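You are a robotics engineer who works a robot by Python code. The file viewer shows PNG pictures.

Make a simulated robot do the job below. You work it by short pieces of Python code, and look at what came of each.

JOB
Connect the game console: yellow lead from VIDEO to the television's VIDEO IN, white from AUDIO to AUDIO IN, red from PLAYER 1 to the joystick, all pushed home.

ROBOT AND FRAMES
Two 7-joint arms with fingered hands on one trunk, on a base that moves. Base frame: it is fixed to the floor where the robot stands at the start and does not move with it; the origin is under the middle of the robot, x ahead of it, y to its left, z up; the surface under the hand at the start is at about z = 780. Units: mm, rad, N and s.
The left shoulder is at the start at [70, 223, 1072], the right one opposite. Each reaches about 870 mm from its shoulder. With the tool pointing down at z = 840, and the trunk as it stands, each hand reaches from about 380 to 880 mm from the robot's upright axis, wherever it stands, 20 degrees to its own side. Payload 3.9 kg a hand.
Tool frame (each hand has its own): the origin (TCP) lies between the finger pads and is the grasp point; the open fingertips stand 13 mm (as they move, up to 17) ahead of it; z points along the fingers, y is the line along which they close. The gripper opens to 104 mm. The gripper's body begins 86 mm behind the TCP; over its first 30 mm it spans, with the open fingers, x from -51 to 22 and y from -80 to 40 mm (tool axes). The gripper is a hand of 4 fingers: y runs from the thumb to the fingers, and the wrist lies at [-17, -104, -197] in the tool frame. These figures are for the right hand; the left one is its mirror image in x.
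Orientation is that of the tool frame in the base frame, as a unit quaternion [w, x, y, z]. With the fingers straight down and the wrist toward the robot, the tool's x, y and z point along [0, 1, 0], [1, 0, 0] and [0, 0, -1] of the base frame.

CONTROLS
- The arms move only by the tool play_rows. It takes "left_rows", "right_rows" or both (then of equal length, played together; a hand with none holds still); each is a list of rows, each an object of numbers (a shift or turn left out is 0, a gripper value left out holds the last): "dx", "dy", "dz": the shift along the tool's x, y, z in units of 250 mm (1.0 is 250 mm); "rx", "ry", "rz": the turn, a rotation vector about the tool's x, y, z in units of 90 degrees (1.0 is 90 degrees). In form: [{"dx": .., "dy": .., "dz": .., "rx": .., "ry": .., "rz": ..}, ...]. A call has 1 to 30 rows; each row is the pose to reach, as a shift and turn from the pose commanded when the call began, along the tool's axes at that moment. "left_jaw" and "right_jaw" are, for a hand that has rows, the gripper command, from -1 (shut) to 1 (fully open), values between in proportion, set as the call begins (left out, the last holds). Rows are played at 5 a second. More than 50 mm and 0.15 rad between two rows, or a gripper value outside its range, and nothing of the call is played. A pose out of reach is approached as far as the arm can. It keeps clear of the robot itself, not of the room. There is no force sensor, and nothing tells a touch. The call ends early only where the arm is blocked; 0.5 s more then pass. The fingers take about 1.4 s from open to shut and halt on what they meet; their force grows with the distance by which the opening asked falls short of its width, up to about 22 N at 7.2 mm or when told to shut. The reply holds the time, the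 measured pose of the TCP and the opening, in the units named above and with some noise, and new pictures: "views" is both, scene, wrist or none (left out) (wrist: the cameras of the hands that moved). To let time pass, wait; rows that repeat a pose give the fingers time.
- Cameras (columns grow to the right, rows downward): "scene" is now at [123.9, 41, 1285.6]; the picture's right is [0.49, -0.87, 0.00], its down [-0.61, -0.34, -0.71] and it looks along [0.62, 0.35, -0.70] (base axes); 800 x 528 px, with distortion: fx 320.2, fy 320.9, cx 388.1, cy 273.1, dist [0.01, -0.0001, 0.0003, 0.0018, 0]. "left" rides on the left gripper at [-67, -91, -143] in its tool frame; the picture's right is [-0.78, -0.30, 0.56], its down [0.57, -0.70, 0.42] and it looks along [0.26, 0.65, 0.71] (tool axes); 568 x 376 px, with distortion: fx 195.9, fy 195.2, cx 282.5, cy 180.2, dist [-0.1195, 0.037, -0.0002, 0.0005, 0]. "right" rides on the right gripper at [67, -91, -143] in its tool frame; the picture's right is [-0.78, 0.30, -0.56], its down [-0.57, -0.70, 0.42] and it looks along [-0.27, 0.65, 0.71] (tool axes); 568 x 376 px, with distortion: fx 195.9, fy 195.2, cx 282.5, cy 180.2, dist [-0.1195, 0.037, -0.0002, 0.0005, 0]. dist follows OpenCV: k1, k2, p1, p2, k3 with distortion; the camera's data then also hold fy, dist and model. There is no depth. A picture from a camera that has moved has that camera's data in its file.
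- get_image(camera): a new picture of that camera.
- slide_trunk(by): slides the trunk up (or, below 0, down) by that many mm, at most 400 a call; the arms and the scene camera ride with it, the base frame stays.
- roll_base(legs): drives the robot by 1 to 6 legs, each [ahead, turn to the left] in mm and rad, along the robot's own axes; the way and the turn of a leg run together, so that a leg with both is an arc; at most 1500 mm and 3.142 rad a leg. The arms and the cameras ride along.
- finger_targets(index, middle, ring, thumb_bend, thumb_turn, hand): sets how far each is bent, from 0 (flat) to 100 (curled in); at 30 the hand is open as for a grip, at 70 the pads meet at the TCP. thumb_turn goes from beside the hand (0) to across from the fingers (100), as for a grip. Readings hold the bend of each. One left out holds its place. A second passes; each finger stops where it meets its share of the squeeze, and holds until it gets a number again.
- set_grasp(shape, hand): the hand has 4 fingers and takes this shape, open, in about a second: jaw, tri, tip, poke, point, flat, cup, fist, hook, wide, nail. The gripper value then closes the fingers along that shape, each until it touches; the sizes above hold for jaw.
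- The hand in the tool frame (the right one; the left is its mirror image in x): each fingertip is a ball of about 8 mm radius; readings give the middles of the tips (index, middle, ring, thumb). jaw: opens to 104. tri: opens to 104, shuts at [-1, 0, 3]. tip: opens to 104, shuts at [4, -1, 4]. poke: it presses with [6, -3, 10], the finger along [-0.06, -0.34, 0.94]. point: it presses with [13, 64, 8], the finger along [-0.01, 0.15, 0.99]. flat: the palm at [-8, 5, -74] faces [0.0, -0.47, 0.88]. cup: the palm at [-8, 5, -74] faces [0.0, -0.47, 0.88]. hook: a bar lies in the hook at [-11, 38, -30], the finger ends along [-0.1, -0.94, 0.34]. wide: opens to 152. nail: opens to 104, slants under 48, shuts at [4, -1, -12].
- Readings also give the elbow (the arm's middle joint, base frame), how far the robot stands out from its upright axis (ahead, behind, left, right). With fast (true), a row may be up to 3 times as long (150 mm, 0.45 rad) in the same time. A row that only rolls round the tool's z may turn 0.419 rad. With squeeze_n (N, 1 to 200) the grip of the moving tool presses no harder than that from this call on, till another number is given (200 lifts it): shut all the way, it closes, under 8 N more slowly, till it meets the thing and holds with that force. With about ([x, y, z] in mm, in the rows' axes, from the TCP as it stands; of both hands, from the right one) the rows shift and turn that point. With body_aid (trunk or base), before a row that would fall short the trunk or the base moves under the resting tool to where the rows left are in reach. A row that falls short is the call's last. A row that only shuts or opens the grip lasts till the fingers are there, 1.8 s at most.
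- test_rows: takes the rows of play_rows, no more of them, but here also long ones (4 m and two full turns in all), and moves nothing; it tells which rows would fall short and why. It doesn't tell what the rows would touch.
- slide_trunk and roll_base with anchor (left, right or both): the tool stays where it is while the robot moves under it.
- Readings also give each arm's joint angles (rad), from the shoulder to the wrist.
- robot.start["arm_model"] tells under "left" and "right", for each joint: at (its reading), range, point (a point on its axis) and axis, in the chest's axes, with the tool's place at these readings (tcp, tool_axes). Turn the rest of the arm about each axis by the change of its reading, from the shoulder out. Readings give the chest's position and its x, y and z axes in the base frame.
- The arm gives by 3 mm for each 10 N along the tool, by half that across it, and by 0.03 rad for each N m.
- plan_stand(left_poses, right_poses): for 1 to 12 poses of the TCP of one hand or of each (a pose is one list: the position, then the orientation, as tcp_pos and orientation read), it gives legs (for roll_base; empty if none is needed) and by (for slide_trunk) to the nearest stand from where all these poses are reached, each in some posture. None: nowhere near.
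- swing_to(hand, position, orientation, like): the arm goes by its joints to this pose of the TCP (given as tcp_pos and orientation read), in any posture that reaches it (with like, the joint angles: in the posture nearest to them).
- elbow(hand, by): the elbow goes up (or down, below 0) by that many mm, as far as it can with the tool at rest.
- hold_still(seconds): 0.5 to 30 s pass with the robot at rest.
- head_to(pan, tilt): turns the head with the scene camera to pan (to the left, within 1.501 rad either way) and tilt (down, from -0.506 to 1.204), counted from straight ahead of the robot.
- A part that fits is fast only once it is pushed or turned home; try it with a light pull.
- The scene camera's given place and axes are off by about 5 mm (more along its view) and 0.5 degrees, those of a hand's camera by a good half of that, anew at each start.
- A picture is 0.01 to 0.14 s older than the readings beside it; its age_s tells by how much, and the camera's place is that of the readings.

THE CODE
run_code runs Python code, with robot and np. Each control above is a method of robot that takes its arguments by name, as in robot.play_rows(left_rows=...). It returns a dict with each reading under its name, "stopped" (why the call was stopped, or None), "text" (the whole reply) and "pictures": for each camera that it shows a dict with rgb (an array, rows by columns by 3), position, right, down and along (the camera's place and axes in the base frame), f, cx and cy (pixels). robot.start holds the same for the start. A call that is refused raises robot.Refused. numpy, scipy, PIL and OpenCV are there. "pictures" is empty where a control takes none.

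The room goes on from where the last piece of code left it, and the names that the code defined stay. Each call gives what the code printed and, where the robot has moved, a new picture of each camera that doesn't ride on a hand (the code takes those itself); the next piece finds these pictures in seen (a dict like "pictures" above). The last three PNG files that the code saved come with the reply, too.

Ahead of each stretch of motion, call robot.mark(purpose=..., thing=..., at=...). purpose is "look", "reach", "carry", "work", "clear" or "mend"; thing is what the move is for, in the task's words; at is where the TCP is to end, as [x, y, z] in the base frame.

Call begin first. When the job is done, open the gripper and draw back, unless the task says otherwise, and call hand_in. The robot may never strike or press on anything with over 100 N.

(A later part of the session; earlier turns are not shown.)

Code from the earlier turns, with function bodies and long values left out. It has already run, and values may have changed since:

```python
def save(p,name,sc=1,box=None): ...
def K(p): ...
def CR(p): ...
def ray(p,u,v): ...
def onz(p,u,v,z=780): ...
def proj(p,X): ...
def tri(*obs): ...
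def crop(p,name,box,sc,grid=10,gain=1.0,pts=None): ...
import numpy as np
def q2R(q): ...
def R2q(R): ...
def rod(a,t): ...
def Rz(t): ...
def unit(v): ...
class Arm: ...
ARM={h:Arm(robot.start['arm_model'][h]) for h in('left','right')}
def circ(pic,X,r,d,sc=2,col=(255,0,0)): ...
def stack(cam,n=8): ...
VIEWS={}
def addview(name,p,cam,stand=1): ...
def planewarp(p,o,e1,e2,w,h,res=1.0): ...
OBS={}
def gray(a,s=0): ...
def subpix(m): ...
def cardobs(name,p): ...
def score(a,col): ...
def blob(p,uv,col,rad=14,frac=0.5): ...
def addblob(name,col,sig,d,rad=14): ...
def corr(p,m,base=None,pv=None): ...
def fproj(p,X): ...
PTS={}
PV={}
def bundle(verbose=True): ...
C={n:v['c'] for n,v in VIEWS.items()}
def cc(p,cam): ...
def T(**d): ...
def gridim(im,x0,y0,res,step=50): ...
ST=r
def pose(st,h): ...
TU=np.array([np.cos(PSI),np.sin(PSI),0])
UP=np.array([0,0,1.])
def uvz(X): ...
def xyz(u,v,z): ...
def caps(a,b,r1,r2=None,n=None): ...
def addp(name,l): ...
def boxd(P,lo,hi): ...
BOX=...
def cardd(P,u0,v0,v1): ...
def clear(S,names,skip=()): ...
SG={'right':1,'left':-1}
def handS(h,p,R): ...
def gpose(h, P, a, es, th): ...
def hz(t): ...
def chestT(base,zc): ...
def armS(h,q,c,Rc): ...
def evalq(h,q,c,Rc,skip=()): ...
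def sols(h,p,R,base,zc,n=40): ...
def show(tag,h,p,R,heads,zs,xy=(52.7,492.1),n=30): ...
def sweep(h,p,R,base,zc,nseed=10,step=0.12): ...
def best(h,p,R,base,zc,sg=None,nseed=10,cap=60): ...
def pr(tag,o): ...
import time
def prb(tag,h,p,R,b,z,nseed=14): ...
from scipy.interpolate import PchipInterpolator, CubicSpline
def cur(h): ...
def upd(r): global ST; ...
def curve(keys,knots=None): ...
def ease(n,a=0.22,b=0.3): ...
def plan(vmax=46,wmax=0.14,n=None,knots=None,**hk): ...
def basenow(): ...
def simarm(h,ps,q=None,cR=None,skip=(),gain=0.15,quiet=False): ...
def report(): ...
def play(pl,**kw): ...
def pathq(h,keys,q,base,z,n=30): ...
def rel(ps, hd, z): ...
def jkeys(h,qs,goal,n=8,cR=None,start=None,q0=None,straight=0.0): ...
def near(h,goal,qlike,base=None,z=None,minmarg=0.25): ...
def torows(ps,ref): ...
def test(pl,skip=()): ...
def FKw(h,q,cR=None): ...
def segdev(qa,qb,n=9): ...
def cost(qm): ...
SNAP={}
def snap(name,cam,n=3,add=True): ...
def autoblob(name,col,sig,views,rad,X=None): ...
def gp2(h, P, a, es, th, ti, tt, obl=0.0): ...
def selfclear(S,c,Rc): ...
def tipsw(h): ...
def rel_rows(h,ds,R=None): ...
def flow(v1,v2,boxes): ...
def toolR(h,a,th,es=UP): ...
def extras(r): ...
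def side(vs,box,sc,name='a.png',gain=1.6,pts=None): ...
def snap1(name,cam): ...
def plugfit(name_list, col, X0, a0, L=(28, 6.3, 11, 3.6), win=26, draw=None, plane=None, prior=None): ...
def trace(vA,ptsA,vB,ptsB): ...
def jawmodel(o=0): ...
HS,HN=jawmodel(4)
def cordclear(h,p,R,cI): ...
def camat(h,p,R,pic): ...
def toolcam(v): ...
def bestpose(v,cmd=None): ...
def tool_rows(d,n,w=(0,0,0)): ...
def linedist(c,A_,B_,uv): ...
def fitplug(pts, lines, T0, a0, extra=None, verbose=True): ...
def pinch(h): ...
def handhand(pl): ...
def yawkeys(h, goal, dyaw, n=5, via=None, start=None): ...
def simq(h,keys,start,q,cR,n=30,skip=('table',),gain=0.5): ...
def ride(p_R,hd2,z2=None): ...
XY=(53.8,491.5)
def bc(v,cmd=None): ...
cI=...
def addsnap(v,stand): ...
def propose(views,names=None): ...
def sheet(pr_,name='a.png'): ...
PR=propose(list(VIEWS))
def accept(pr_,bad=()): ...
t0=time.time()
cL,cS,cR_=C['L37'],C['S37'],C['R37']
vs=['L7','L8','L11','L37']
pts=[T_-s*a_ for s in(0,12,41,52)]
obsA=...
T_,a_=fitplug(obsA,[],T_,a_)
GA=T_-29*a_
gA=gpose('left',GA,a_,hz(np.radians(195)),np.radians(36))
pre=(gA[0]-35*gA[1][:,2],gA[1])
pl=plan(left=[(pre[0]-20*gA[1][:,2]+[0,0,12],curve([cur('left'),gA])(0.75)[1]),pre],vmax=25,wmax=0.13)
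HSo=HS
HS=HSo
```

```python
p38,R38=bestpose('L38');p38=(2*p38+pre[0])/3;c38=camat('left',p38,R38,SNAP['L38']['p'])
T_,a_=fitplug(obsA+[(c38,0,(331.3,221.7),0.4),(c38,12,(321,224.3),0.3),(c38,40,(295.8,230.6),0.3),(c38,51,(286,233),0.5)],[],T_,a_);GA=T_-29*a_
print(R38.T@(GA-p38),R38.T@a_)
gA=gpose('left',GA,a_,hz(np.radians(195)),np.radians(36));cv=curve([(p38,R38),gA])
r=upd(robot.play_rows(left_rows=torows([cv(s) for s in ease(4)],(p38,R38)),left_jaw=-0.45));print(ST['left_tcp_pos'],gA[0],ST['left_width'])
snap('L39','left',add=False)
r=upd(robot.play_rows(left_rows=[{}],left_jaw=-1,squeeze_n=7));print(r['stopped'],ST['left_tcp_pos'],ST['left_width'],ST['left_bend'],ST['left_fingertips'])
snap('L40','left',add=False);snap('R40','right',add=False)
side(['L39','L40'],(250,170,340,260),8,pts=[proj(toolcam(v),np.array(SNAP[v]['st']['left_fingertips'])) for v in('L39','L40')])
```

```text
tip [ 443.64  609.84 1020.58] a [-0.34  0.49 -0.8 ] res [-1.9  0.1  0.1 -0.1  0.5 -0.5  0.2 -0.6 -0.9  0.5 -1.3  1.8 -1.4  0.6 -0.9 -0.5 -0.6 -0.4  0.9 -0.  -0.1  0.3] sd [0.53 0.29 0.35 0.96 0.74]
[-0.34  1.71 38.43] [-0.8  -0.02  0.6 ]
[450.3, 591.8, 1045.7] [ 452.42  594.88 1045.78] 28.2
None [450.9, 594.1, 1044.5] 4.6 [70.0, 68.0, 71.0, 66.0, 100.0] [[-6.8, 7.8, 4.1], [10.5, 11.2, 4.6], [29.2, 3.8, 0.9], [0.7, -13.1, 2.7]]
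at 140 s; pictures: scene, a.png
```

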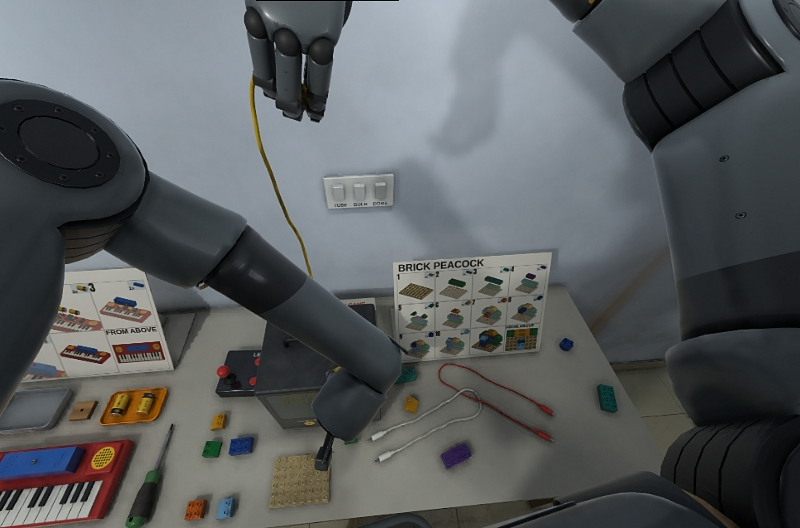

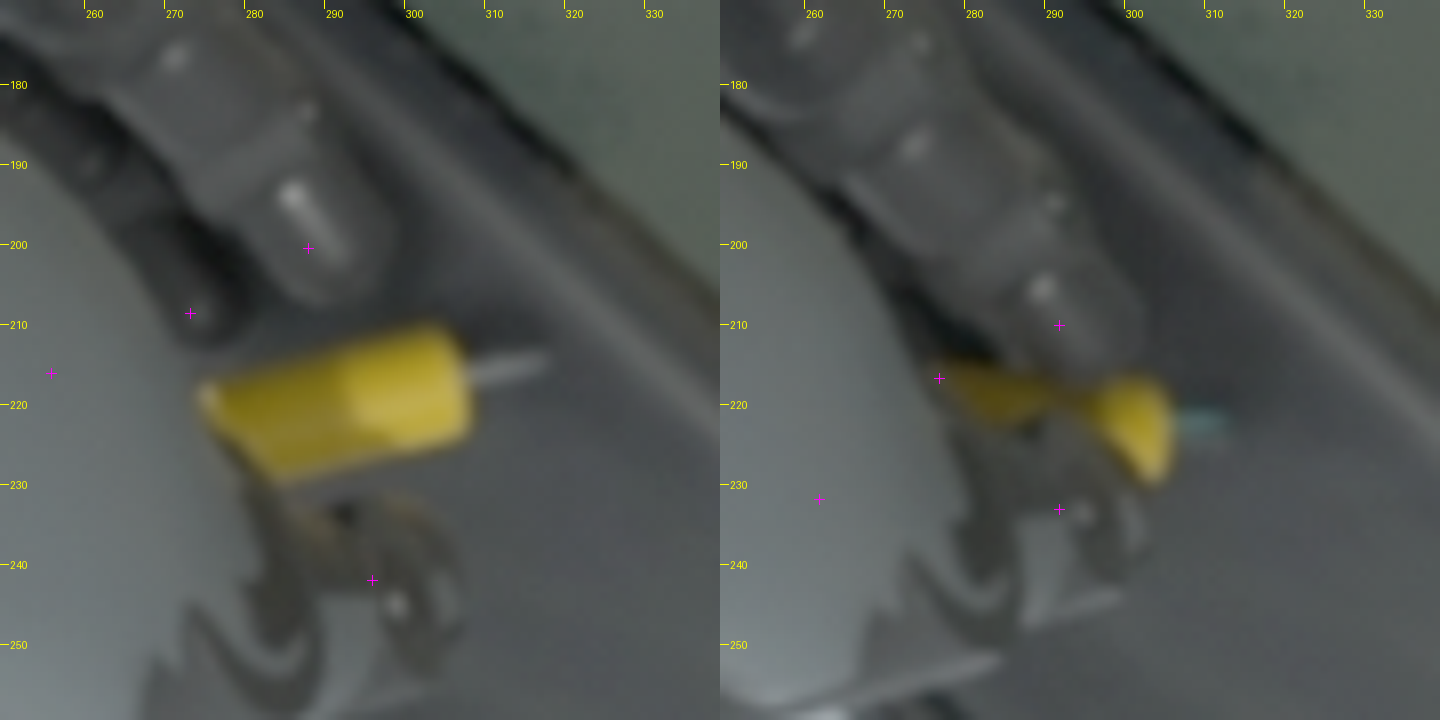

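```python
def groove(h,f,w=1.0):
    ti,tm,tt=np.array(f[0]),np.array(f[1]),np.array(f[3])
    def ex(T_,a):
        def d(X): v=X-T_;return np.linalg.norm(v-a*(v@a))
        return [(d(ti)-11.7)/w,(d(tm)-12.5)/w/1.5,(d(tt)-12.5)/w,(((T_-tt)@a)-29)/3]
    return ex
ct=toolcam('L40')
TA,aA=fitplug([(ct,0,(312.5,222.5),0.5),(ct,12,(303,222.5),0.7)],[(ct,(283,221),1.0)],[-17,-2,27],[-.55,0,.8],groove('left',ST['left_fingertips']))
ct=toolcam('R37')
TB,aB_=fitplug([(ct,0,(255.5,226),0.5),(ct,12,(265,222.3),0.7),(ct,40,(286,213),1.0)],[],[12,-2,30],[.4,0,.9],groove('right',ST['right_fingertips']))
def ppose(h,Tt,at,Tw,aw,es):
    # tool pose that puts the pin tip (Tt, direction at, tool frame) at Tw along aw; es: world side on which the hand's back (-z) lies
    at=unit(at);aw=unit(aw);m=np.array([SG[h]*1.,0,-1.]);m=np.cross([0,1.*SG[h],0],at);m=unit(m-at*(m@at));es=unit(es-aw*(es@aw))
    R=np.array([aw,es,np.cross(aw,es)]).T@np.array([at,m,np.cross(at,m)]);return Tw-R@Tt,R
VIN=PTS['VIN'].copy();AIN=PTS['AIN'].copy();print(uvz(VIN),uvz(AIN))
print('baseplate',[uvz(onz(C['S37'],*uv,786)).round() for uv in[(275,457),(329,453),(329,503),(268,508)]],'green',uvz(onz(C['S37'],350,436,790)))
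BOX['plate']=((300,600,700),(425,725,790))
for roll in(-25,-10,5,20):
    g_=ppose('left',TA,aA,VIN+12*TU,TU,rod(TU,np.radians(roll))@UP);S=handS('left',*g_)
    print(roll,g_[0],clear(S,HN,('TV',)),clear(S,HN,('table','plate')),'wrist',uvz(S[HN=='wrist'][0,:3]).round())
    for z in(1300,1436): pr('   %d'%z,best('left',*g_,(*XY,0.25),z,1,10))
```

```text
tip [-11.98  -1.08  30.26] a [-0.47 -0.04  0.88] res [ 0.2  0.2 -0.3 -0.2  0.8 -0.6  0.7  0.7  0.3] sd [0.97 1.28 2.22 2.29 3.73]
tip [ 6.33 -5.88 31.96] a [ 0.23 -0.2   0.95] res [ 0.5 -0.  -1.   0.4  0.7  0.6 -1.2  0.1  0.1 -0.3] sd [0.72 0.89 1.38 2.14 1.53]
[480.93 649.97 816.5 ] [480.94 584.88 816.72]
baseplate [array([420., 730., 786.]), array([418., 604., 786.]), array([321., 600., 786.]), array([324., 731., 786.])] green [449.23 553.36 790.  ]
-25 [409.1  684.95 819.84] (-6.3, 'plate', 'ring') (10.0, 'TV', 'index') wrist [283. 584. 937.]
   1300 (98.4, 'TV', 'fore') 80.7 0.24 3 [ 1.37  0.14 -2.32  1.78 -2.59  1.57  1.38] [ 361.  752. 1223.]
   1436 (100.8, 'plate', 'fore') 58.4 0.08 3 [ 1.01 -0.05 -2.49  1.19 -2.68  1.36  1.35] [ 305.  717. 1256.]
-10 [409.17 684.03 820.11] (-0.9, 'plate', 'ring') (10.0, 'TV', 'index') wrist [283. 555. 916.]
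   1300 (86.7, 'plate', 'fore') 59.5 0.57 4 [-0.22  0.41 -0.93  1.94  2.13  1.4  -0.16] [  -6.  801. 1029.]
   1436 (86.7, 'plate', 'fore') 56.1 0.65 2 [-0.02  0.25 -1.05  1.31  2.11  1.3   0.24] [  62.  771. 1149.]
5 [409.25 683.08 820.13] (5.3, 'plate', 'ring') (10.0, 'TV', 'index') wrist [283. 533. 888.]
   1300 (59.8, 'table', 'fore') 53.1 0.56 6 [-0.26  0.29 -0.94  1.82  1.86  1.45 -0.28] [  -7.  765. 1021.]
   1436 (59.8, 'table', 'fore') 31.8 0.45 6 [ 0.16  0.15 -1.28  1.06  2.19  1.56  0.25] [ 118.  751. 1151.]
20 [409.32 682.16 819.91] (11.3, 'plate', 'ring') (10.0, 'TV', 'index') wrist [283. 518. 855.]
   1300 (26.9, 'table', 'fore') 42.5 0.48 6 [-0.25  0.2  -0.96  1.66  1.62  1.52 -0.36] [   2.  740. 1017.]
   1436 (26.9, 'table', 'fore') -17.8 0.32 2 [ 0.19 -0.08 -1.25  0.66  2.03  1.63  0.23] [ 139.  688. 1156.]
at 140 s; pictures: none, as the robot has not moved
```

```python
for roll in(-5,8):
    g_=ppose('left',TA,aA,VIN+5*TU,TU,rod(TU,np.radians(roll))@UP)
    for hd in(-0.4,0.0,0.25,0.6,0.9):
        for z in(1150,1250,1350):
            o=best('left',*g_,(*XY,hd),z,None,12);o=[e for e in o if e['q'][5]>0 and e['q'][4]<0 and e['score']>0.4]
            if o: pr('%d %.2f %d'%(roll,hd,z),o)
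print(ST['left_joint angles'])
```

```text
-5 -0.40 1350 (45.6, 'TV', 'fore') 87.7 0.2 3 [ 0.93  0.36 -2.37  1.59 -2.37  1.8   1.53] [ 442.  625. 1174.]
-5 0.00 1250 (59.9, 'TV', 'fore') 56.1 0.16 3 [ 1.43  0.09 -2.41  1.84 -2.18  1.77  1.43] [ 417.  651. 1185.]
-5 0.00 1350 (79.3, 'table', 'fore') 88.9 0.18 6 [ 1.02  0.2  -2.3   1.51 -2.58  1.83  1.19] [ 375.  711. 1186.]
-5 0.25 1250 (79.3, 'table', 'fore') 60.6 0.21 3 [ 1.51 -0.05 -2.35  1.75 -2.26  1.74  1.24] [ 368.  689. 1198.]
-5 0.25 1350 (79.3, 'table', 'fore') 75.6 0.22 3 [ 1.12 -0.01 -2.35  1.41 -2.58  1.75  1.07] [ 327.  723. 1199.]
-5 0.90 1250 (79.3, 'table', 'fore') 38.1 0.11 2 [ 1.5  -0.29 -2.14  1.53 -2.68  1.64  0.7 ] [ 208.  771. 1184.]
8 -0.40 1350 (41.8, 'TV', 'fore') 89.4 0.13 6 [ 0.89  0.27 -2.38  1.43 -2.25  1.87  1.36] [ 426.  608. 1160.]
8 0.00 1250 (53.8, 'table', 'fore') 65.1 0.1 3 [ 1.41 -0.03 -2.46  1.7  -2.04  1.84  1.29] [ 404.  623. 1170.]
8 0.00 1350 (53.8, 'table', 'fore') 71.1 0.12 6 [ 1.02  0.04 -2.4   1.33 -2.4   1.89  1.08] [ 363.  670. 1177.]
8 0.25 1150 (53.7, 'table', 'fore') 24.8 0.23 2 [ 1.9  -0.17 -2.3   1.91 -1.89  1.73  1.19] [ 361.  624. 1191.]
8 0.60 1150 (53.7, 'table', 'fore') 19.1 0.14 6 [ 1.81 -0.18 -2.11  1.8  -2.26  1.87  0.83] [ 297.  723. 1171.]
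8 0.60 1250 (53.7, 'table', 'fore') 56.5 0.13 2 [ 1.47 -0.27 -2.28  1.5  -2.46  1.85  0.79] [ 281.  723. 1175.]
[1.895, 0.218, -2.108, 1.918, -2.316, 0.967, -2.597]
at 140 s; pictures: none, as the robot has not moved
```

```python
g_=ppose('left',TA,aA,VIN-15*TU,TU,rod(TU,np.radians(0))@UP)
w1=(g_[0]+[-15,0,200+55],g_[1])
q1=near('left',w1,[1.55,-0.05,-2.3,1.85,-2.2,1.7,1.2],minmarg=0.1)
ks=jkeys('left',[q1],w1,n=8,straight=0.7);print(np.array([k[0] for k in ks]))
ks=[(k[0]+np.array([-50,0,25])*np.sin(np.pi*((i+1)/8)**0.6),k[1]) for i,k in enumerate(ks)]
wR=(xyz(535,735,1345),Rz(np.radians(10))@cur('right')[1])
pl=plan(left=ks,right=[(np.array([520,650,1430.]),Rz(np.radians(5))@cur('right')[1]),wR],vmax=36);handhand(pl);test(pl,skip=())
for i in(0,2,4,8,14,20,28): 
    if i<len(pl['left']): p,R=pl['left'][i];print(i,p+R@TA,R[:,0])
```

```text
near (231.0, 'TV', 'fore') 7.5 0.15 6 [ 1.66 -0.07 -2.28  1.95 -2.09  1.86  1.3 ] [ 372.  669. 1427.]
[[ 434.97  606.13 1042.09]
 [ 420.9   616.31 1040.89]
 [ 409.28  625.68 1041.15]
 [ 399.97  635.24 1043.29]
 [ 392.24  645.64 1047.73]
 [ 384.96  657.01 1054.71]
 [ 376.95  669.08 1064.06]
 [ 367.3   681.32 1075.15]]
hand-hand (241, 10) tcp dist 306 475
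left 34 rows hand (7.5, 'TV', 'index', 0) arm (195.0, 'TV', 'fore', 0) marg (0.08, 6, 25) self -6.7 q [ 1.71 -0.12 -2.3   1.95 -2.04  1.81  1.33] elbow [ 369.  653. 1434.]
right 34 rows hand (230.1, 'wall', 'wrist', 10) arm (231.5, 'wall', 'fore', 10) marg (0.19, 6, 0) self 119.2 q [ 1.82  0.42 -1.42  1.16 -0.91  1.39  1.15] elbow [ 461.  390. 1535.]
['every row is in reach']
0 [ 452.    616.37 1022.09] [ 0.81 -0.12  0.57]
2 [ 434.33  618.77 1026.56] [ 0.81 -0.01  0.59]
4 [ 409.51  621.89 1032.2 ] [0.78 0.17 0.6 ]
8 [ 371.43  626.74 1035.3 ] [0.54 0.61 0.58]
14 [ 357.93  631.12 1032.92] [-0.16  0.91  0.38]
20 [ 374.35  644.04 1037.54] [-0.72  0.69 -0.11]
28 [ 397.39  674.97 1062.73] [-0.62  0.09 -0.78]
at 140 s; pictures: scene
```

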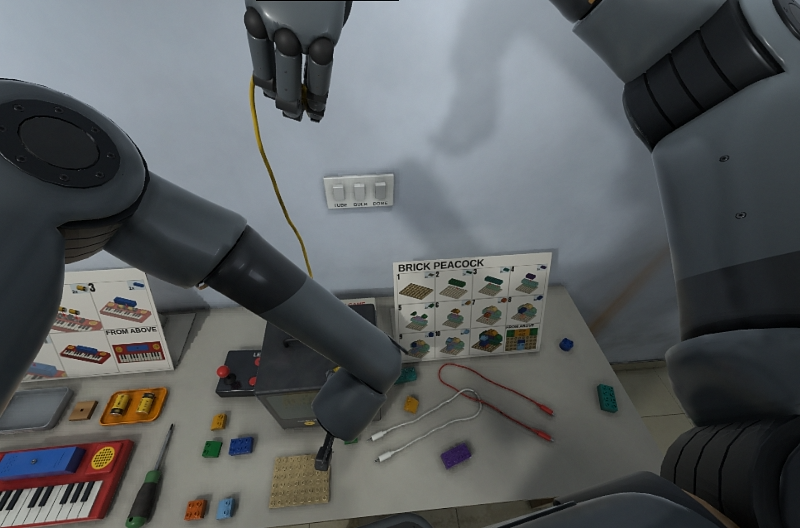

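```python
w1=(g_[0]+[-5,0,140],g_[1])
q1=near('left',w1,[1.3,-0.05,-2.3,1.6,-2.4,1.7,1.2],minmarg=0.1)
ks=jkeys('left',[q1],w1,n=8)
Pp=PchipInterpolator([0,0.125,0.3,0.6,1],[cur('left')[0],[418,606,1056],[385,628,1040],[368,660,995],w1[0]],axis=0)
ks=[(Pp((i+1)/8),k[1]) for i,k in enumerate(ks)]
wR=(xyz(535,735,1260),Rz(np.radians(10))@cur('right')[1])
pl=plan(left=ks,right=[(np.array([520,650,1400.]),Rz(np.radians(5))@cur('right')[1]),wR],vmax=36,wmax=0.145);handhand(pl)
print(min(selfclear(handS('left',p,R),*basenow()) for p,R in pl['left']))
if test(pl):
    robot.mark(purpose="carry",thing="yellow lead",at=w1[0].round().tolist())
    play(pl,left_jaw=-1,right_jaw=-1,squeeze_n=15);report();print(ST['left_fingertips'],ST['right_fingertips'])
    snap('L41','left',add=False);snap('R41','right',add=False);snap('S41','scene',add=False)
    crop(SNAP['R41']['p'],'a.png',(0,0,568,376),2.2,50,1.4);crop(SNAP['L41']['p'],'b.png',(150,100,450,340),4,20,1.6)
```

```text
near (186.0, 'TV', 'fore') -78.7 0.13 2 [-0.89 -0.27 -0.58  1.89  1.23  0.71 -0.21] [ -83.  568. 1236.]
hand-hand (138, 12) tcp dist 329 476
83.8
left ik fail row 9
left ik fail row 10
left ik fail row 11
left ik fail row 12
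left ik fail row 13
left ik fail row 14
left ik fail row 15
left ik fail row 16
left ik fail row 17
left ik fail row 18
left ik fail row 19
left ik fail row 20
left ik fail row 21
left ik fail row 22
left ik fail row 23
left ik fail row 24
left ik fail row 25
left ik fail row 26
left ik fail row 27
left ik fail row 28
left ik fail row 29
left ik fail row 30
left ik fail row 31
left ik fail row 32
left ik fail row 33
left ik fail row 34
left ik fail row 35
left ik fail row 36
left ik fail row 37
left ik fail row 38
left ik fail row 39
left ik fail row 40
left ik fail row 41
left ik fail row 42
left ik fail row 43
left ik fail row 44
left 66 rows hand (-92.8, 'TV', 'cam', 30) arm (-45.9, 'TV', 'fore', 26) marg (0.03, 3, 28) self -51.4 q [-0.75 -0.07 -0.66  1.91  1.46  0.91 -0.27] elbow [ -92.  628. 1209.]
right 66 rows hand (209.1, 'handle', 'index', 65) arm (231.4, 'wall', 'fore', 22) marg (0.19, 6, 0) self 124.6 q [ 1.72  0.39 -1.53  1.21 -0.94  1.24  1.11] elbow [ 468.  389. 1503.]
left hand would fall short: row 5, 6, 7, 8, 9, 10, 11, 12, 13, 14, 15, 16, 17, 18, 19, 20, 21, 22, 23, 24, 25, 26, 27, 28, 29, 30 (row 5: joint 7 at its end (1 is at the shoulder); short by 2.0 mm and 0.052 rad; another posture of the arm reaches the last pose; with body_aid the robot looks for a place from which the rows are in reach)
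right hand would fall short: row 13, 14, 15, 16 (row 13: the arm would meet the other arm; short by 14.0 mm and 0.0 rad; another posture of the arm reaches the last pose; with body_aid the robot looks for a place from which the rows are in reach)
left fingertips at the last pose, as now bent (base frame): [[384.0, 688.0, 966.0], [375.0, 692.0, 950.0], [364.0, 682.0, 935.0], [382.0, 669.0, 960.0]]
right fingertips at the last pose, as now bent (base frame): [[470.0, 768.0, 1250.0], [467.0, 785.0, 1255.0], [472.0, 801.0, 1266.0], [486.0, 777.0, 1261.0]]
at 140 s; pictures: scene
```

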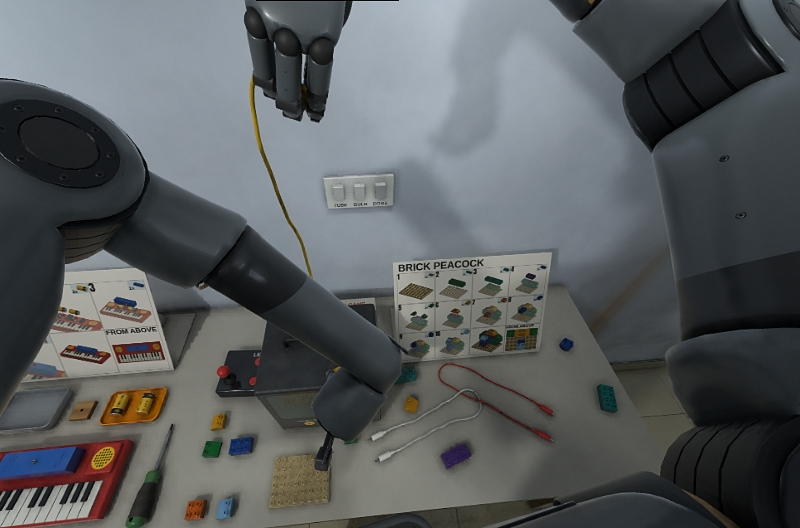

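```python
import inspect
import dis
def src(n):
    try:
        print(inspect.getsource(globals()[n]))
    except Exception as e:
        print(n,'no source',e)
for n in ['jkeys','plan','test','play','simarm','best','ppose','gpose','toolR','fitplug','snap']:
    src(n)
print(BOX)
print(ST['text'])
```

```text
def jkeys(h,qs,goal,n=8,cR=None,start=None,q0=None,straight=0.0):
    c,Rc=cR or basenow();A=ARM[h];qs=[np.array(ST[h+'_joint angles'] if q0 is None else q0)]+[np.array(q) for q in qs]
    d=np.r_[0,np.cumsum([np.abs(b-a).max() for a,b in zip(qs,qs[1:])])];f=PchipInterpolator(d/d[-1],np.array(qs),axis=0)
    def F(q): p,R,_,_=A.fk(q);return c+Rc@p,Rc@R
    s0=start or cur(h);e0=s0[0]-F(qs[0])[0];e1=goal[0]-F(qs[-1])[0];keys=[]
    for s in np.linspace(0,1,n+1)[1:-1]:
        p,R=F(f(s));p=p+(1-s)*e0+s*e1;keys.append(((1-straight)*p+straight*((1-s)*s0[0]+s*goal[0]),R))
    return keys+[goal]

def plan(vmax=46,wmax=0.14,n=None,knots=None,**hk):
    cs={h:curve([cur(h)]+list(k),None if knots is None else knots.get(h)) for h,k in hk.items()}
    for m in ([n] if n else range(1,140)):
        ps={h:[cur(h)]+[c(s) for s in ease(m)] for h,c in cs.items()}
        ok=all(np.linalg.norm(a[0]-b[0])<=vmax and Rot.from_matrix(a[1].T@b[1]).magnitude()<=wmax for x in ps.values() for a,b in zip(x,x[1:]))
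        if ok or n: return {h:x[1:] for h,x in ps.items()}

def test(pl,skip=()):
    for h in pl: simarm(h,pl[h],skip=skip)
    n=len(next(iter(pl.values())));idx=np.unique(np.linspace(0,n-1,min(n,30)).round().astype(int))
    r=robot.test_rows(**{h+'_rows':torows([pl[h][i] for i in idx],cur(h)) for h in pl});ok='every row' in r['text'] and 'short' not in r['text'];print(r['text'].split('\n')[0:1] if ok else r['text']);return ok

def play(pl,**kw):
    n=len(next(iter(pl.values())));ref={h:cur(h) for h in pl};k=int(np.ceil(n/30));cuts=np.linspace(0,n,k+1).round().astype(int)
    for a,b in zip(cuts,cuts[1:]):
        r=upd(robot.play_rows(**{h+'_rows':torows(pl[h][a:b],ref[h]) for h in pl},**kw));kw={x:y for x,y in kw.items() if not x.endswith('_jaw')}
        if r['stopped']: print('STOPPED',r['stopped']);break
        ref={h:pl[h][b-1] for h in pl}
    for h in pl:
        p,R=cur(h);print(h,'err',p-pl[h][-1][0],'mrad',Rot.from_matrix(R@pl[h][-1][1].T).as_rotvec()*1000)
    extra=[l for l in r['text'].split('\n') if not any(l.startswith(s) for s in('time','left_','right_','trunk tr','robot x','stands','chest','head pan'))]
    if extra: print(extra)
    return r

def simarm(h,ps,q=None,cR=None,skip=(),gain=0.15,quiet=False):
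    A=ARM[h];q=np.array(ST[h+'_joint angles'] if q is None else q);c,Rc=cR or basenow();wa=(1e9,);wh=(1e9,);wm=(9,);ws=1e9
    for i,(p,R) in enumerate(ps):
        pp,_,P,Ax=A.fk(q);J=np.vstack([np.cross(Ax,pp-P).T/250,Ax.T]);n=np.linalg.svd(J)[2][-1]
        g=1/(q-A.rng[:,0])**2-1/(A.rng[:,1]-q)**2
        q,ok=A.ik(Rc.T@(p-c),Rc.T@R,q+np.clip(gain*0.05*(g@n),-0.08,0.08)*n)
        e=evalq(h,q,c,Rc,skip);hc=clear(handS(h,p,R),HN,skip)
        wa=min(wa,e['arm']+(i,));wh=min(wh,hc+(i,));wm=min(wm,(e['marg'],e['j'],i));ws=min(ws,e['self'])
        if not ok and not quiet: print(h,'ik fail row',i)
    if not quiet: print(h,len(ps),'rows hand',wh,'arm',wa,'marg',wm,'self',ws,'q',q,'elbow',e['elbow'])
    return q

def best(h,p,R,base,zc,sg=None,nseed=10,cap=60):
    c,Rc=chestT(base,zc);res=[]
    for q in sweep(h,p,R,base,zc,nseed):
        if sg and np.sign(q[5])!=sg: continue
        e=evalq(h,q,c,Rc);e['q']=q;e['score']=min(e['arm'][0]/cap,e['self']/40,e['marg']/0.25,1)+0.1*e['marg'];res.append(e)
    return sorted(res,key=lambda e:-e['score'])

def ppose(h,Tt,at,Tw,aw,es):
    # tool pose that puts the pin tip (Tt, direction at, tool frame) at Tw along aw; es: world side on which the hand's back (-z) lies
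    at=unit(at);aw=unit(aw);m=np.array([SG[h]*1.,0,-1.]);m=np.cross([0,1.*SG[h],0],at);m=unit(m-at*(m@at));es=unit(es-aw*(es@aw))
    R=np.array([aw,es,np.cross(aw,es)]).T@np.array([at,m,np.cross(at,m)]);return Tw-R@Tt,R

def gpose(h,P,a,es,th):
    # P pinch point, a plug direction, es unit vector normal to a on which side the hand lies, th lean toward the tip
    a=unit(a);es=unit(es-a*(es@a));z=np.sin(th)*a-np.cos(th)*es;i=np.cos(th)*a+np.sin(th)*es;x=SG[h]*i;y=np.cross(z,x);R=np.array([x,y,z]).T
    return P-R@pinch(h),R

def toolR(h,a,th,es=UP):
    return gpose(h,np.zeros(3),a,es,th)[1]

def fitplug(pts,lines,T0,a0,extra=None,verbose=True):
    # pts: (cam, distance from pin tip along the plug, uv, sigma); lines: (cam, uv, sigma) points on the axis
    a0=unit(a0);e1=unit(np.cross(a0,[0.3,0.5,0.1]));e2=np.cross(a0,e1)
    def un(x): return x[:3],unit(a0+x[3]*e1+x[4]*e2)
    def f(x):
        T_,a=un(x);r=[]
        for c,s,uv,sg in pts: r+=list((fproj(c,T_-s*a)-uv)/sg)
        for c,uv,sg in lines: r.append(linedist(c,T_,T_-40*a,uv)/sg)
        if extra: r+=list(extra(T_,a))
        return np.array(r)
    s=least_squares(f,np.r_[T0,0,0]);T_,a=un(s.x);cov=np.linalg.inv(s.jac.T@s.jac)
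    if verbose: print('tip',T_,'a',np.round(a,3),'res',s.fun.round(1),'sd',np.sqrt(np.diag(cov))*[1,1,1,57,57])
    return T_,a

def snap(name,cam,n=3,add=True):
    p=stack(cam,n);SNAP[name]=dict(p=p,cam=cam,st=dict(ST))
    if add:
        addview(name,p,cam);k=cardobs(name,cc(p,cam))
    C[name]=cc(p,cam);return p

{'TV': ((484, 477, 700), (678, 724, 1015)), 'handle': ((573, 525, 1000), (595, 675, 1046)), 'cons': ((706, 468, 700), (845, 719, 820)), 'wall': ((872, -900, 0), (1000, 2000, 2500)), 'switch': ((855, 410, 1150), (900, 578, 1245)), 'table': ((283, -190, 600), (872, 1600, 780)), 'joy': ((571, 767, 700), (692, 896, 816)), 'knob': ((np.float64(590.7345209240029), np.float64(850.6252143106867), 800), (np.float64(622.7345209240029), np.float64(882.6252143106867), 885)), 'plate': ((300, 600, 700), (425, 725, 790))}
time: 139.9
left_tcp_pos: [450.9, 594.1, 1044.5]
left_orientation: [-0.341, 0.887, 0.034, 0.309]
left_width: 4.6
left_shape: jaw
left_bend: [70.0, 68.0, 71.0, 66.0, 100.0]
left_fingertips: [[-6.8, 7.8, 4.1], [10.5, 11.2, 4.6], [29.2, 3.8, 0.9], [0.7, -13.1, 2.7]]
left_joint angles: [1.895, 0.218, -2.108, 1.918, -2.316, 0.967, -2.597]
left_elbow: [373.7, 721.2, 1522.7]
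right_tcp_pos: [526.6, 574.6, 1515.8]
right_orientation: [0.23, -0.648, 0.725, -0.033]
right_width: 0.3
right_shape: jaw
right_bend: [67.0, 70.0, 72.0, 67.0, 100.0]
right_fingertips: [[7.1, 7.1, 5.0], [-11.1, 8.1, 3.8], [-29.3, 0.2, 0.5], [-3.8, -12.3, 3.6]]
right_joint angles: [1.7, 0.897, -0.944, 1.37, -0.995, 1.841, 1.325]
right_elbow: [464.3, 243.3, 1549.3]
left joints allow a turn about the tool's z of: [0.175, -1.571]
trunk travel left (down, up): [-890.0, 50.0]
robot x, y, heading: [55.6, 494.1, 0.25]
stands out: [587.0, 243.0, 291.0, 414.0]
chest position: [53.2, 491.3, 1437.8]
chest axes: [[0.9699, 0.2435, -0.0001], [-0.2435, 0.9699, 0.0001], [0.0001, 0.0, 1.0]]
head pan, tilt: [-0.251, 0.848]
at 140 s; pictures: none, as the robot has not moved
```

```python
from PIL import Image
pS=snap('S41','scene',3,add=False);pL=snap('L41','left',3,add=False);pR=snap('R41','right',3,add=False)
def sv(p,name,sc=2,gain=1.0):
    im=np.clip(p['rgb'].astype(float)*gain,0,255).astype(np.uint8)
    Image.fromarray(im).resize((im.shape[1]*sc,im.shape[0]*sc),Image.BICUBIC).save(name)
sv(pS,'s.png',2);sv(pL,'l.png',2,1.2);sv(pR,'r.png',2,1.2)
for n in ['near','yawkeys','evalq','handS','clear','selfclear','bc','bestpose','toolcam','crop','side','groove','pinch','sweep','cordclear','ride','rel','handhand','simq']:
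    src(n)
```

```text
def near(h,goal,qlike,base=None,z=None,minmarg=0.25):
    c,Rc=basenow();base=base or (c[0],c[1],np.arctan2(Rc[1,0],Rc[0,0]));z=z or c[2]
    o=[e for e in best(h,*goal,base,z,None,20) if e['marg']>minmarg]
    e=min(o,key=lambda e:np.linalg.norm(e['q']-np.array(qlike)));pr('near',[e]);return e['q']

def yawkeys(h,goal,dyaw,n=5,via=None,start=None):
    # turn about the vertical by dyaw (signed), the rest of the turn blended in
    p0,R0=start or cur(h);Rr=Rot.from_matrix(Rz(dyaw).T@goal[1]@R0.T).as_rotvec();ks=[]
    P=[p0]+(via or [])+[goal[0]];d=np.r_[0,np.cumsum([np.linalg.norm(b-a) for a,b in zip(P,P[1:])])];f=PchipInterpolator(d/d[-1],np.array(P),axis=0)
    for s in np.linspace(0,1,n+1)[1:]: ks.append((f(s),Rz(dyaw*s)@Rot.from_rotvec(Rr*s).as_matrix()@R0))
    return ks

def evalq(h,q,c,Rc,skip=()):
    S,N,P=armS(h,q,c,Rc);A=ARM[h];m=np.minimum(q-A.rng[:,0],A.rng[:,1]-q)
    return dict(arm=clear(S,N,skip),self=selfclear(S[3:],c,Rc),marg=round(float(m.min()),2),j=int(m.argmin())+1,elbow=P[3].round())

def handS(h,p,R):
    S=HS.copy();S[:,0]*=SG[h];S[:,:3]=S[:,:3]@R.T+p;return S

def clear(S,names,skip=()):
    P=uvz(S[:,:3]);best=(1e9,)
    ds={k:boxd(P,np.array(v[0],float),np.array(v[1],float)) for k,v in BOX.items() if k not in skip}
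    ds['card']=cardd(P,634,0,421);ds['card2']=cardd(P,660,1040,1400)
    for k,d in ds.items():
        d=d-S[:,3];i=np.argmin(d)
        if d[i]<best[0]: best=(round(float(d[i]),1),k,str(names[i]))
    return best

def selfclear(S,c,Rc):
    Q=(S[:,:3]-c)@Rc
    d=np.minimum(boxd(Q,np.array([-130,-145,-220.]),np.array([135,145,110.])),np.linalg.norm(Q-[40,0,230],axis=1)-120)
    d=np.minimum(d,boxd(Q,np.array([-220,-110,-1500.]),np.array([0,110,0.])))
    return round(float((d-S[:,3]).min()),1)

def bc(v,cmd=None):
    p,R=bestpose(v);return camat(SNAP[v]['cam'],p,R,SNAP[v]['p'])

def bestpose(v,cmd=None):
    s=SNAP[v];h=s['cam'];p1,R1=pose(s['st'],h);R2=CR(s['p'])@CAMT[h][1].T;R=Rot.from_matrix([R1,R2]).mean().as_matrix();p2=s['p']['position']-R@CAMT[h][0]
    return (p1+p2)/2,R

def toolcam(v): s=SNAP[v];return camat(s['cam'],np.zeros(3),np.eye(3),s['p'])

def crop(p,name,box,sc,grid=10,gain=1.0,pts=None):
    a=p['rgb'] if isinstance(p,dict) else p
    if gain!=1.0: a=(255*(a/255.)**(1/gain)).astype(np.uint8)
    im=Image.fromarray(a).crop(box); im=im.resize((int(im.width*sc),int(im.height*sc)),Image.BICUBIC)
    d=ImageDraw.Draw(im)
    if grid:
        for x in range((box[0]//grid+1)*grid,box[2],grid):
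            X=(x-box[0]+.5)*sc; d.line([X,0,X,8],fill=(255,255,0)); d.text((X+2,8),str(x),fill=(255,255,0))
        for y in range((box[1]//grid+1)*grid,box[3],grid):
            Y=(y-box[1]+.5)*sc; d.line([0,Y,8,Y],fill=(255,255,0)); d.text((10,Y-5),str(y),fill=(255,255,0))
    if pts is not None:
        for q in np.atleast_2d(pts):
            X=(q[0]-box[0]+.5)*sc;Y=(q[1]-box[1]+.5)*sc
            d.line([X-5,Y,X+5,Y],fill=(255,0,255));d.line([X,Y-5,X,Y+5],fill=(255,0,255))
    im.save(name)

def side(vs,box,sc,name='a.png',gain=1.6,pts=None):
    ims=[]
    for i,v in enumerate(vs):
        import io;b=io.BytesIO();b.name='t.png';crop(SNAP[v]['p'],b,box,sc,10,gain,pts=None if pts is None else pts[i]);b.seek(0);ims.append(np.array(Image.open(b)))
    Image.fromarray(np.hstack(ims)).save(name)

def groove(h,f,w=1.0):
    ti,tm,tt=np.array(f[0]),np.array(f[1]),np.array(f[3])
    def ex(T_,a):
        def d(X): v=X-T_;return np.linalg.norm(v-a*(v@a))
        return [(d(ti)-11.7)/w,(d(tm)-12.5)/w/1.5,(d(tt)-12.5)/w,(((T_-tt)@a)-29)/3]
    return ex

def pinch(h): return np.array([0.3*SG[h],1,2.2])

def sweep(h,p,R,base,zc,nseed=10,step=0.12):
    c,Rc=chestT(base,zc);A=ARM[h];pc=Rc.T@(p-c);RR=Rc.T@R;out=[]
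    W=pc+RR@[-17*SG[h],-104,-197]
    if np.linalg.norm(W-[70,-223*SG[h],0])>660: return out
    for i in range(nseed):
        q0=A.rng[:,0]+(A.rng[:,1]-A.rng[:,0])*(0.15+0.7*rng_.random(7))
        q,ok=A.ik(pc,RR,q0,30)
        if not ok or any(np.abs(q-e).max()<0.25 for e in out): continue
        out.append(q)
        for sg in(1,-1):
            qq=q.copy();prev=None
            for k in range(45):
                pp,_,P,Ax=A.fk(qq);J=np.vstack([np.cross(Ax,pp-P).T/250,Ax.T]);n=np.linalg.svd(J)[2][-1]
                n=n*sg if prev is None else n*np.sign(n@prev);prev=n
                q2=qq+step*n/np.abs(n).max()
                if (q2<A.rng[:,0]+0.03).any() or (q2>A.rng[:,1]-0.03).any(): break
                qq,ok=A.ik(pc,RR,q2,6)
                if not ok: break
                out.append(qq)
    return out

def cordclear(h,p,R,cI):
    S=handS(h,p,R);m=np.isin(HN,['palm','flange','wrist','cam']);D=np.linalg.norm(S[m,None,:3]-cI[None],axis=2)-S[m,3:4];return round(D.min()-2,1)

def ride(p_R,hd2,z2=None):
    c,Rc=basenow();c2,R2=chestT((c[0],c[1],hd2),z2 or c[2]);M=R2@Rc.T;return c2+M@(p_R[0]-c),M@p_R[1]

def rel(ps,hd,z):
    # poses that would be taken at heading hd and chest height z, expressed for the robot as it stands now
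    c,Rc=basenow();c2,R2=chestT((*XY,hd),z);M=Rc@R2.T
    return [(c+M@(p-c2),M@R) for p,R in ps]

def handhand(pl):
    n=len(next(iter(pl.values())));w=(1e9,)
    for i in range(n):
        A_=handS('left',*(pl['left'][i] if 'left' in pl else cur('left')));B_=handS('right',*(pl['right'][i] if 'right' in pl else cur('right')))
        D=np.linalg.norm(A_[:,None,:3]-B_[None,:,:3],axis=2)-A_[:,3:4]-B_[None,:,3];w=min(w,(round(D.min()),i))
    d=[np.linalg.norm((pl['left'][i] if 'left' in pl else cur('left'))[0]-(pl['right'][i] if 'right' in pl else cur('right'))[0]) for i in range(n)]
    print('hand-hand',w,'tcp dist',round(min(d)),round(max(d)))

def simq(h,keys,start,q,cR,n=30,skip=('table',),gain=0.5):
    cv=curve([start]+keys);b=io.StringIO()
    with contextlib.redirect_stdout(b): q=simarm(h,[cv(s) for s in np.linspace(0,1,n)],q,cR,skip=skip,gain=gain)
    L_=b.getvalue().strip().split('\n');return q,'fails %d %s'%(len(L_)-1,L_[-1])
at 140 s; pictures: s.png, l.png, r.png
```

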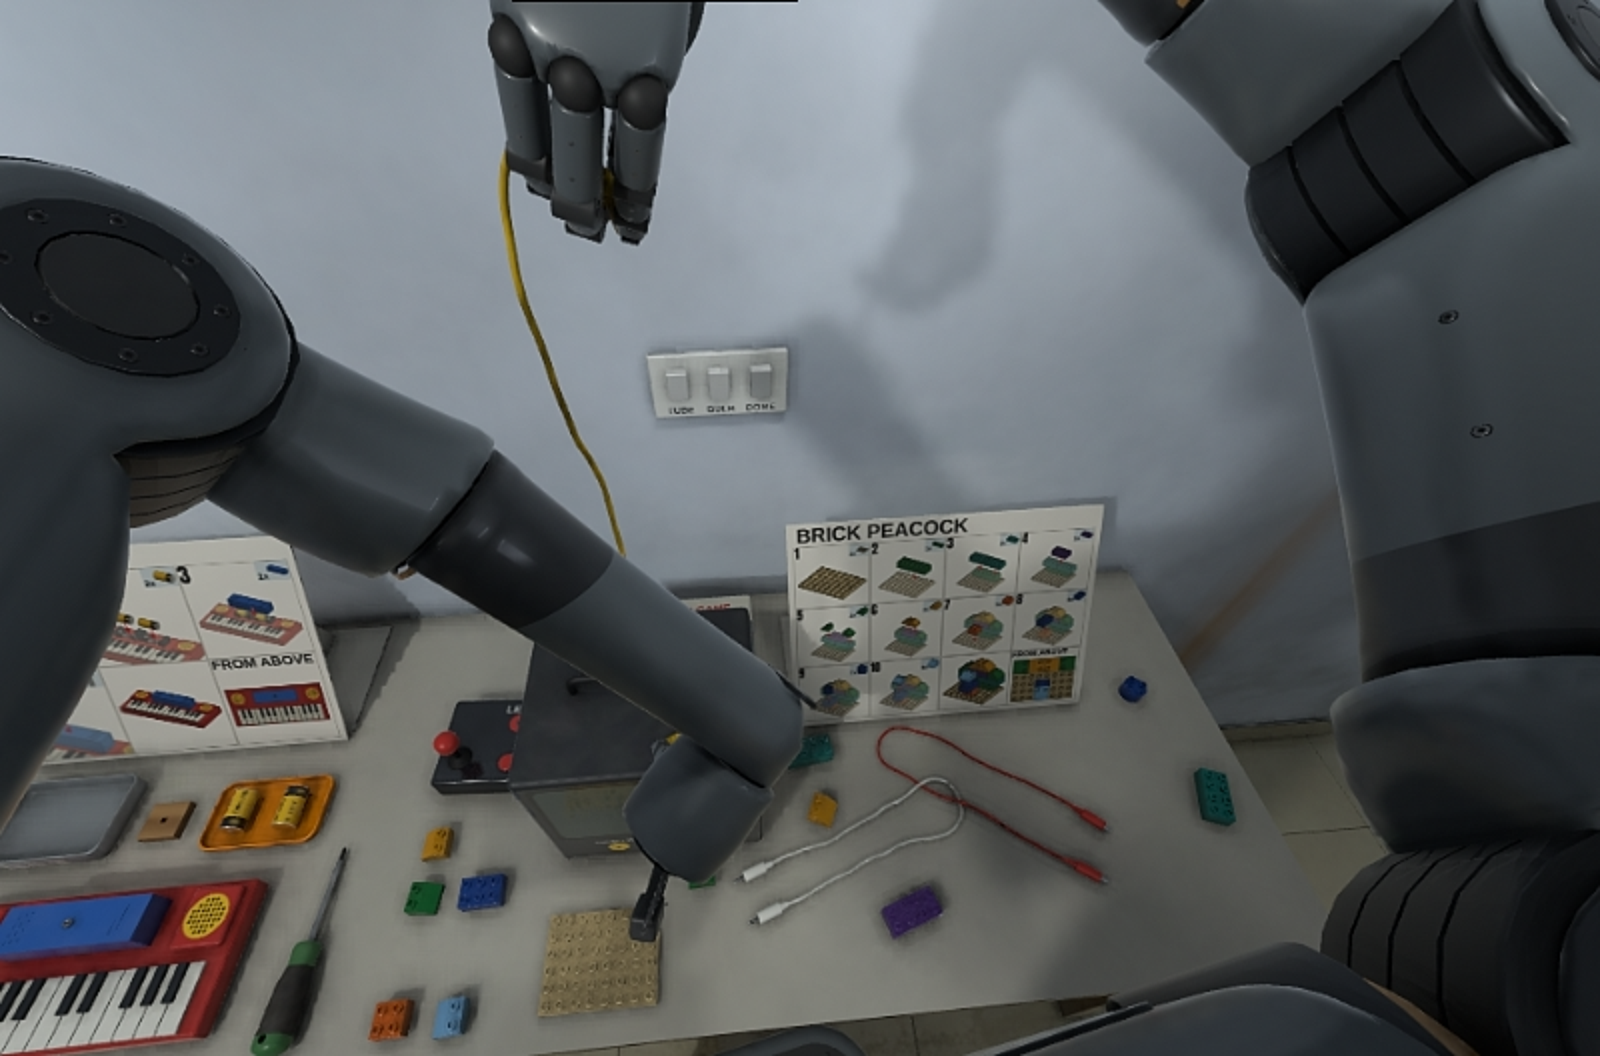

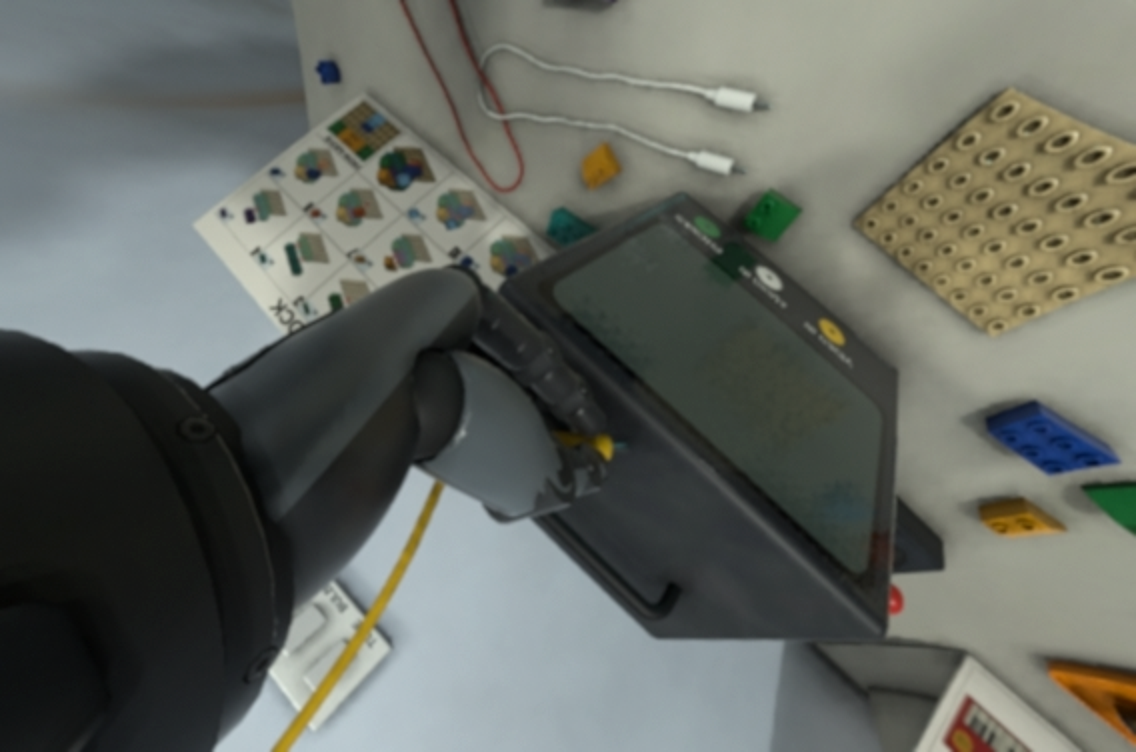

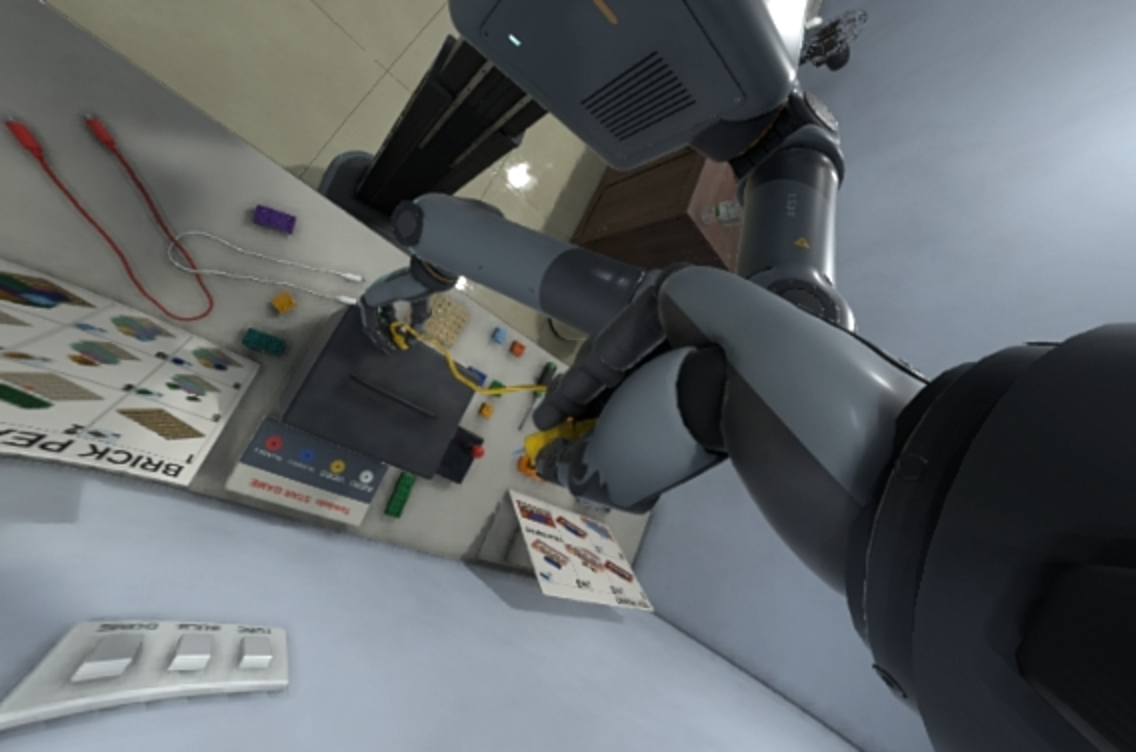

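```python
c,Rc=basenow();hd=np.arctan2(Rc[1,0],Rc[0,0]);print(c,hd)
pre=ppose('left',TA,aA,VIN-15*TU,TU,UP);print(pre[0],clear(handS('left',*pre),HN))
for zc in (1240,1280,1320):
    o=[e for e in best('left',*pre,(c[0],c[1],hd),zc,1,14) if e['q'][4]<0]
    pr(str(zc),o[:3])
```

```text
[  53.2  491.3 1437.8] 0.2459730602185197
[382.3  681.32 820.15] (-3.3, 'plate', 'ring')
1240 None
1280 None
1320 (72.8, 'table', 'fore') 74.5 0.14 3 [ 1.22 -0.11 -2.43  1.48 -2.39  1.81  1.13] [ 337.  691. 1190.]
at 140 s; pictures: none, as the robot has not moved
```

```python
def follow(h,p,R,base,zc,q0):
    c_,R_=chestT(base,zc);A=ARM[h];pc=R_.T@(p-c_);RR=R_.T@R
    q,ok=A.ik(pc,RR,np.array(q0,float),60)
    if not ok: return []
    out=[q]
    for sg in(1,-1):
        qq=q.copy();prev=None
        for k in range(30):
            pp,_,P,Ax=A.fk(qq);J=np.vstack([np.cross(Ax,pp-P).T/250,Ax.T]);n=np.linalg.svd(J)[2][-1]
            n=n*sg if prev is None else n*np.sign(n@prev);prev=n
            q2=qq+0.06*n/np.abs(n).max()
            if (q2<A.rng[:,0]+0.02).any() or (q2>A.rng[:,1]-0.02).any(): break
            qq,ok=A.ik(pc,RR,q2,6)
            if not ok: break
            out.append(qq)
    res=[]
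    for q in out:
        e=evalq(h,q,c_,R_);e['q']=q;e['score']=min(e['arm'][0]/60,e['self']/40,e['marg']/0.25,1)+0.1*e['marg'];res.append(e)
    return sorted(res,key=lambda e:-e['score'])
print(ARM['left'].rng.T)
qI=[1.22,-0.11,-2.43,1.48,-2.39,1.81,1.13]
for hd_ in (0.0,0.246,0.5,0.75):
  for zc in (1200,1250,1300,1350,1400):
    pr(f'{hd_} {zc}',follow('left',*pre,(c[0],c[1],hd_),zc,qI)[:1])
```

```text
[[-1.15 -0.4  -2.57  0.03 -2.86 -2.01 -3.  ]
 [ 2.97  2.57  2.57  2.51  2.86  2.01  3.  ]]
0.0 1200 (51.8, 'TV', 'fore') 21.8 0.15 6 [ 1.52  0.07 -2.36  1.97 -2.05  1.86  1.45] [ 419.  636. 1161.]
0.0 1250 (62.5, 'TV', 'fore') 47.5 0.14 3 [ 1.39  0.02 -2.43  1.8  -2.11  1.83  1.42] [ 407.  635. 1170.]
0.0 1300 (70.4, 'TV', 'fore') 69.8 0.14 6 [ 1.2   0.06 -2.41  1.63 -2.29  1.87  1.32] [ 392.  663. 1172.]
0.0 1350 (72.8, 'table', 'fore') 75.4 0.15 3 [ 1.05  0.05 -2.42  1.44 -2.4   1.83  1.24] [ 368.  671. 1183.]
0.0 1400 (72.8, 'table', 'fore') 56.4 0.2 3 [ 0.87  0.06 -2.37  1.22 -2.57  1.79  1.13] [ 335.  684. 1194.]
0.246 1200 (72.8, 'table', 'fore') 26.4 0.18 6 [ 1.63 -0.07 -2.31  1.88 -2.12  1.83  1.26] [ 371.  672. 1180.]
0.246 1250 (72.8, 'table', 'fore') 48.9 0.18 3 [ 1.49 -0.13 -2.39  1.72 -2.18  1.8   1.24] [ 361.  669. 1187.]
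0.246 1300 (72.8, 'table', 'fore') 70.2 0.17 3 [ 1.28 -0.09 -2.4   1.56 -2.37  1.83  1.15] [ 345.  693. 1185.]
0.246 1350 (72.8, 'table', 'fore') 66.0 0.18 3 [ 1.08 -0.06 -2.39  1.37 -2.54  1.82  1.05] [ 319.  709. 1189.]
0.246 1400 (72.8, 'table', 'fore') 42.4 0.17 3 [ 0.91 -0.08 -2.4   1.14 -2.66  1.74  0.98] [ 286.  706. 1201.]
0.5 1200 (72.8, 'table', 'fore') 24.8 0.19 6 [ 1.68 -0.17 -2.22  1.8  -2.27  1.81  1.05] [ 317.  714. 1186.]
0.5 1250 (72.8, 'table', 'fore') 47.4 0.19 6 [ 1.49 -0.19 -2.29  1.65 -2.39  1.82  1.01] [ 307.  722. 1185.]
0.5 1300 (72.8, 'table', 'fore') 65.0 0.2 2 [ 1.31 -0.2  -2.35  1.48 -2.52  1.8   0.95] [ 289.  726. 1188.]
0.5 1350 (72.8, 'table', 'fore') 54.2 0.17 3 [ 1.12 -0.21 -2.4   1.28 -2.64  1.75  0.89] [ 264.  726. 1195.]
0.5 1400 (72.8, 'table', 'fore') 28.1 0.11 5 [ 0.93 -0.24 -2.44  1.03 -2.75  1.66  0.84] [ 231.  715. 1205.]
0.75 1200 (72.8, 'table', 'fore') 20.7 0.14 6 [ 1.55 -0.14 -2.08  1.76 -2.61  1.87  0.72] [ 246.  783. 1156.]
0.75 1250 (72.8, 'table', 'fore') 42.4 0.19 5 [ 1.42 -0.21 -2.18  1.6  -2.68  1.82  0.73] [ 238.  771. 1168.]
0.75 1300 (72.8, 'table', 'fore') 55.2 0.11 2 [ 1.3  -0.29 -2.29  1.41 -2.7   1.74  0.76] [ 227.  750. 1184.]
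0.75 1350 (72.8, 'table', 'fore') 39.3 0.07 2 [ 1.11 -0.33 -2.39  1.2  -2.78  1.66  0.73] [ 205.  735. 1194.]
0.75 1400 None
at 140 s; pictures: none, as the robot has not moved
```

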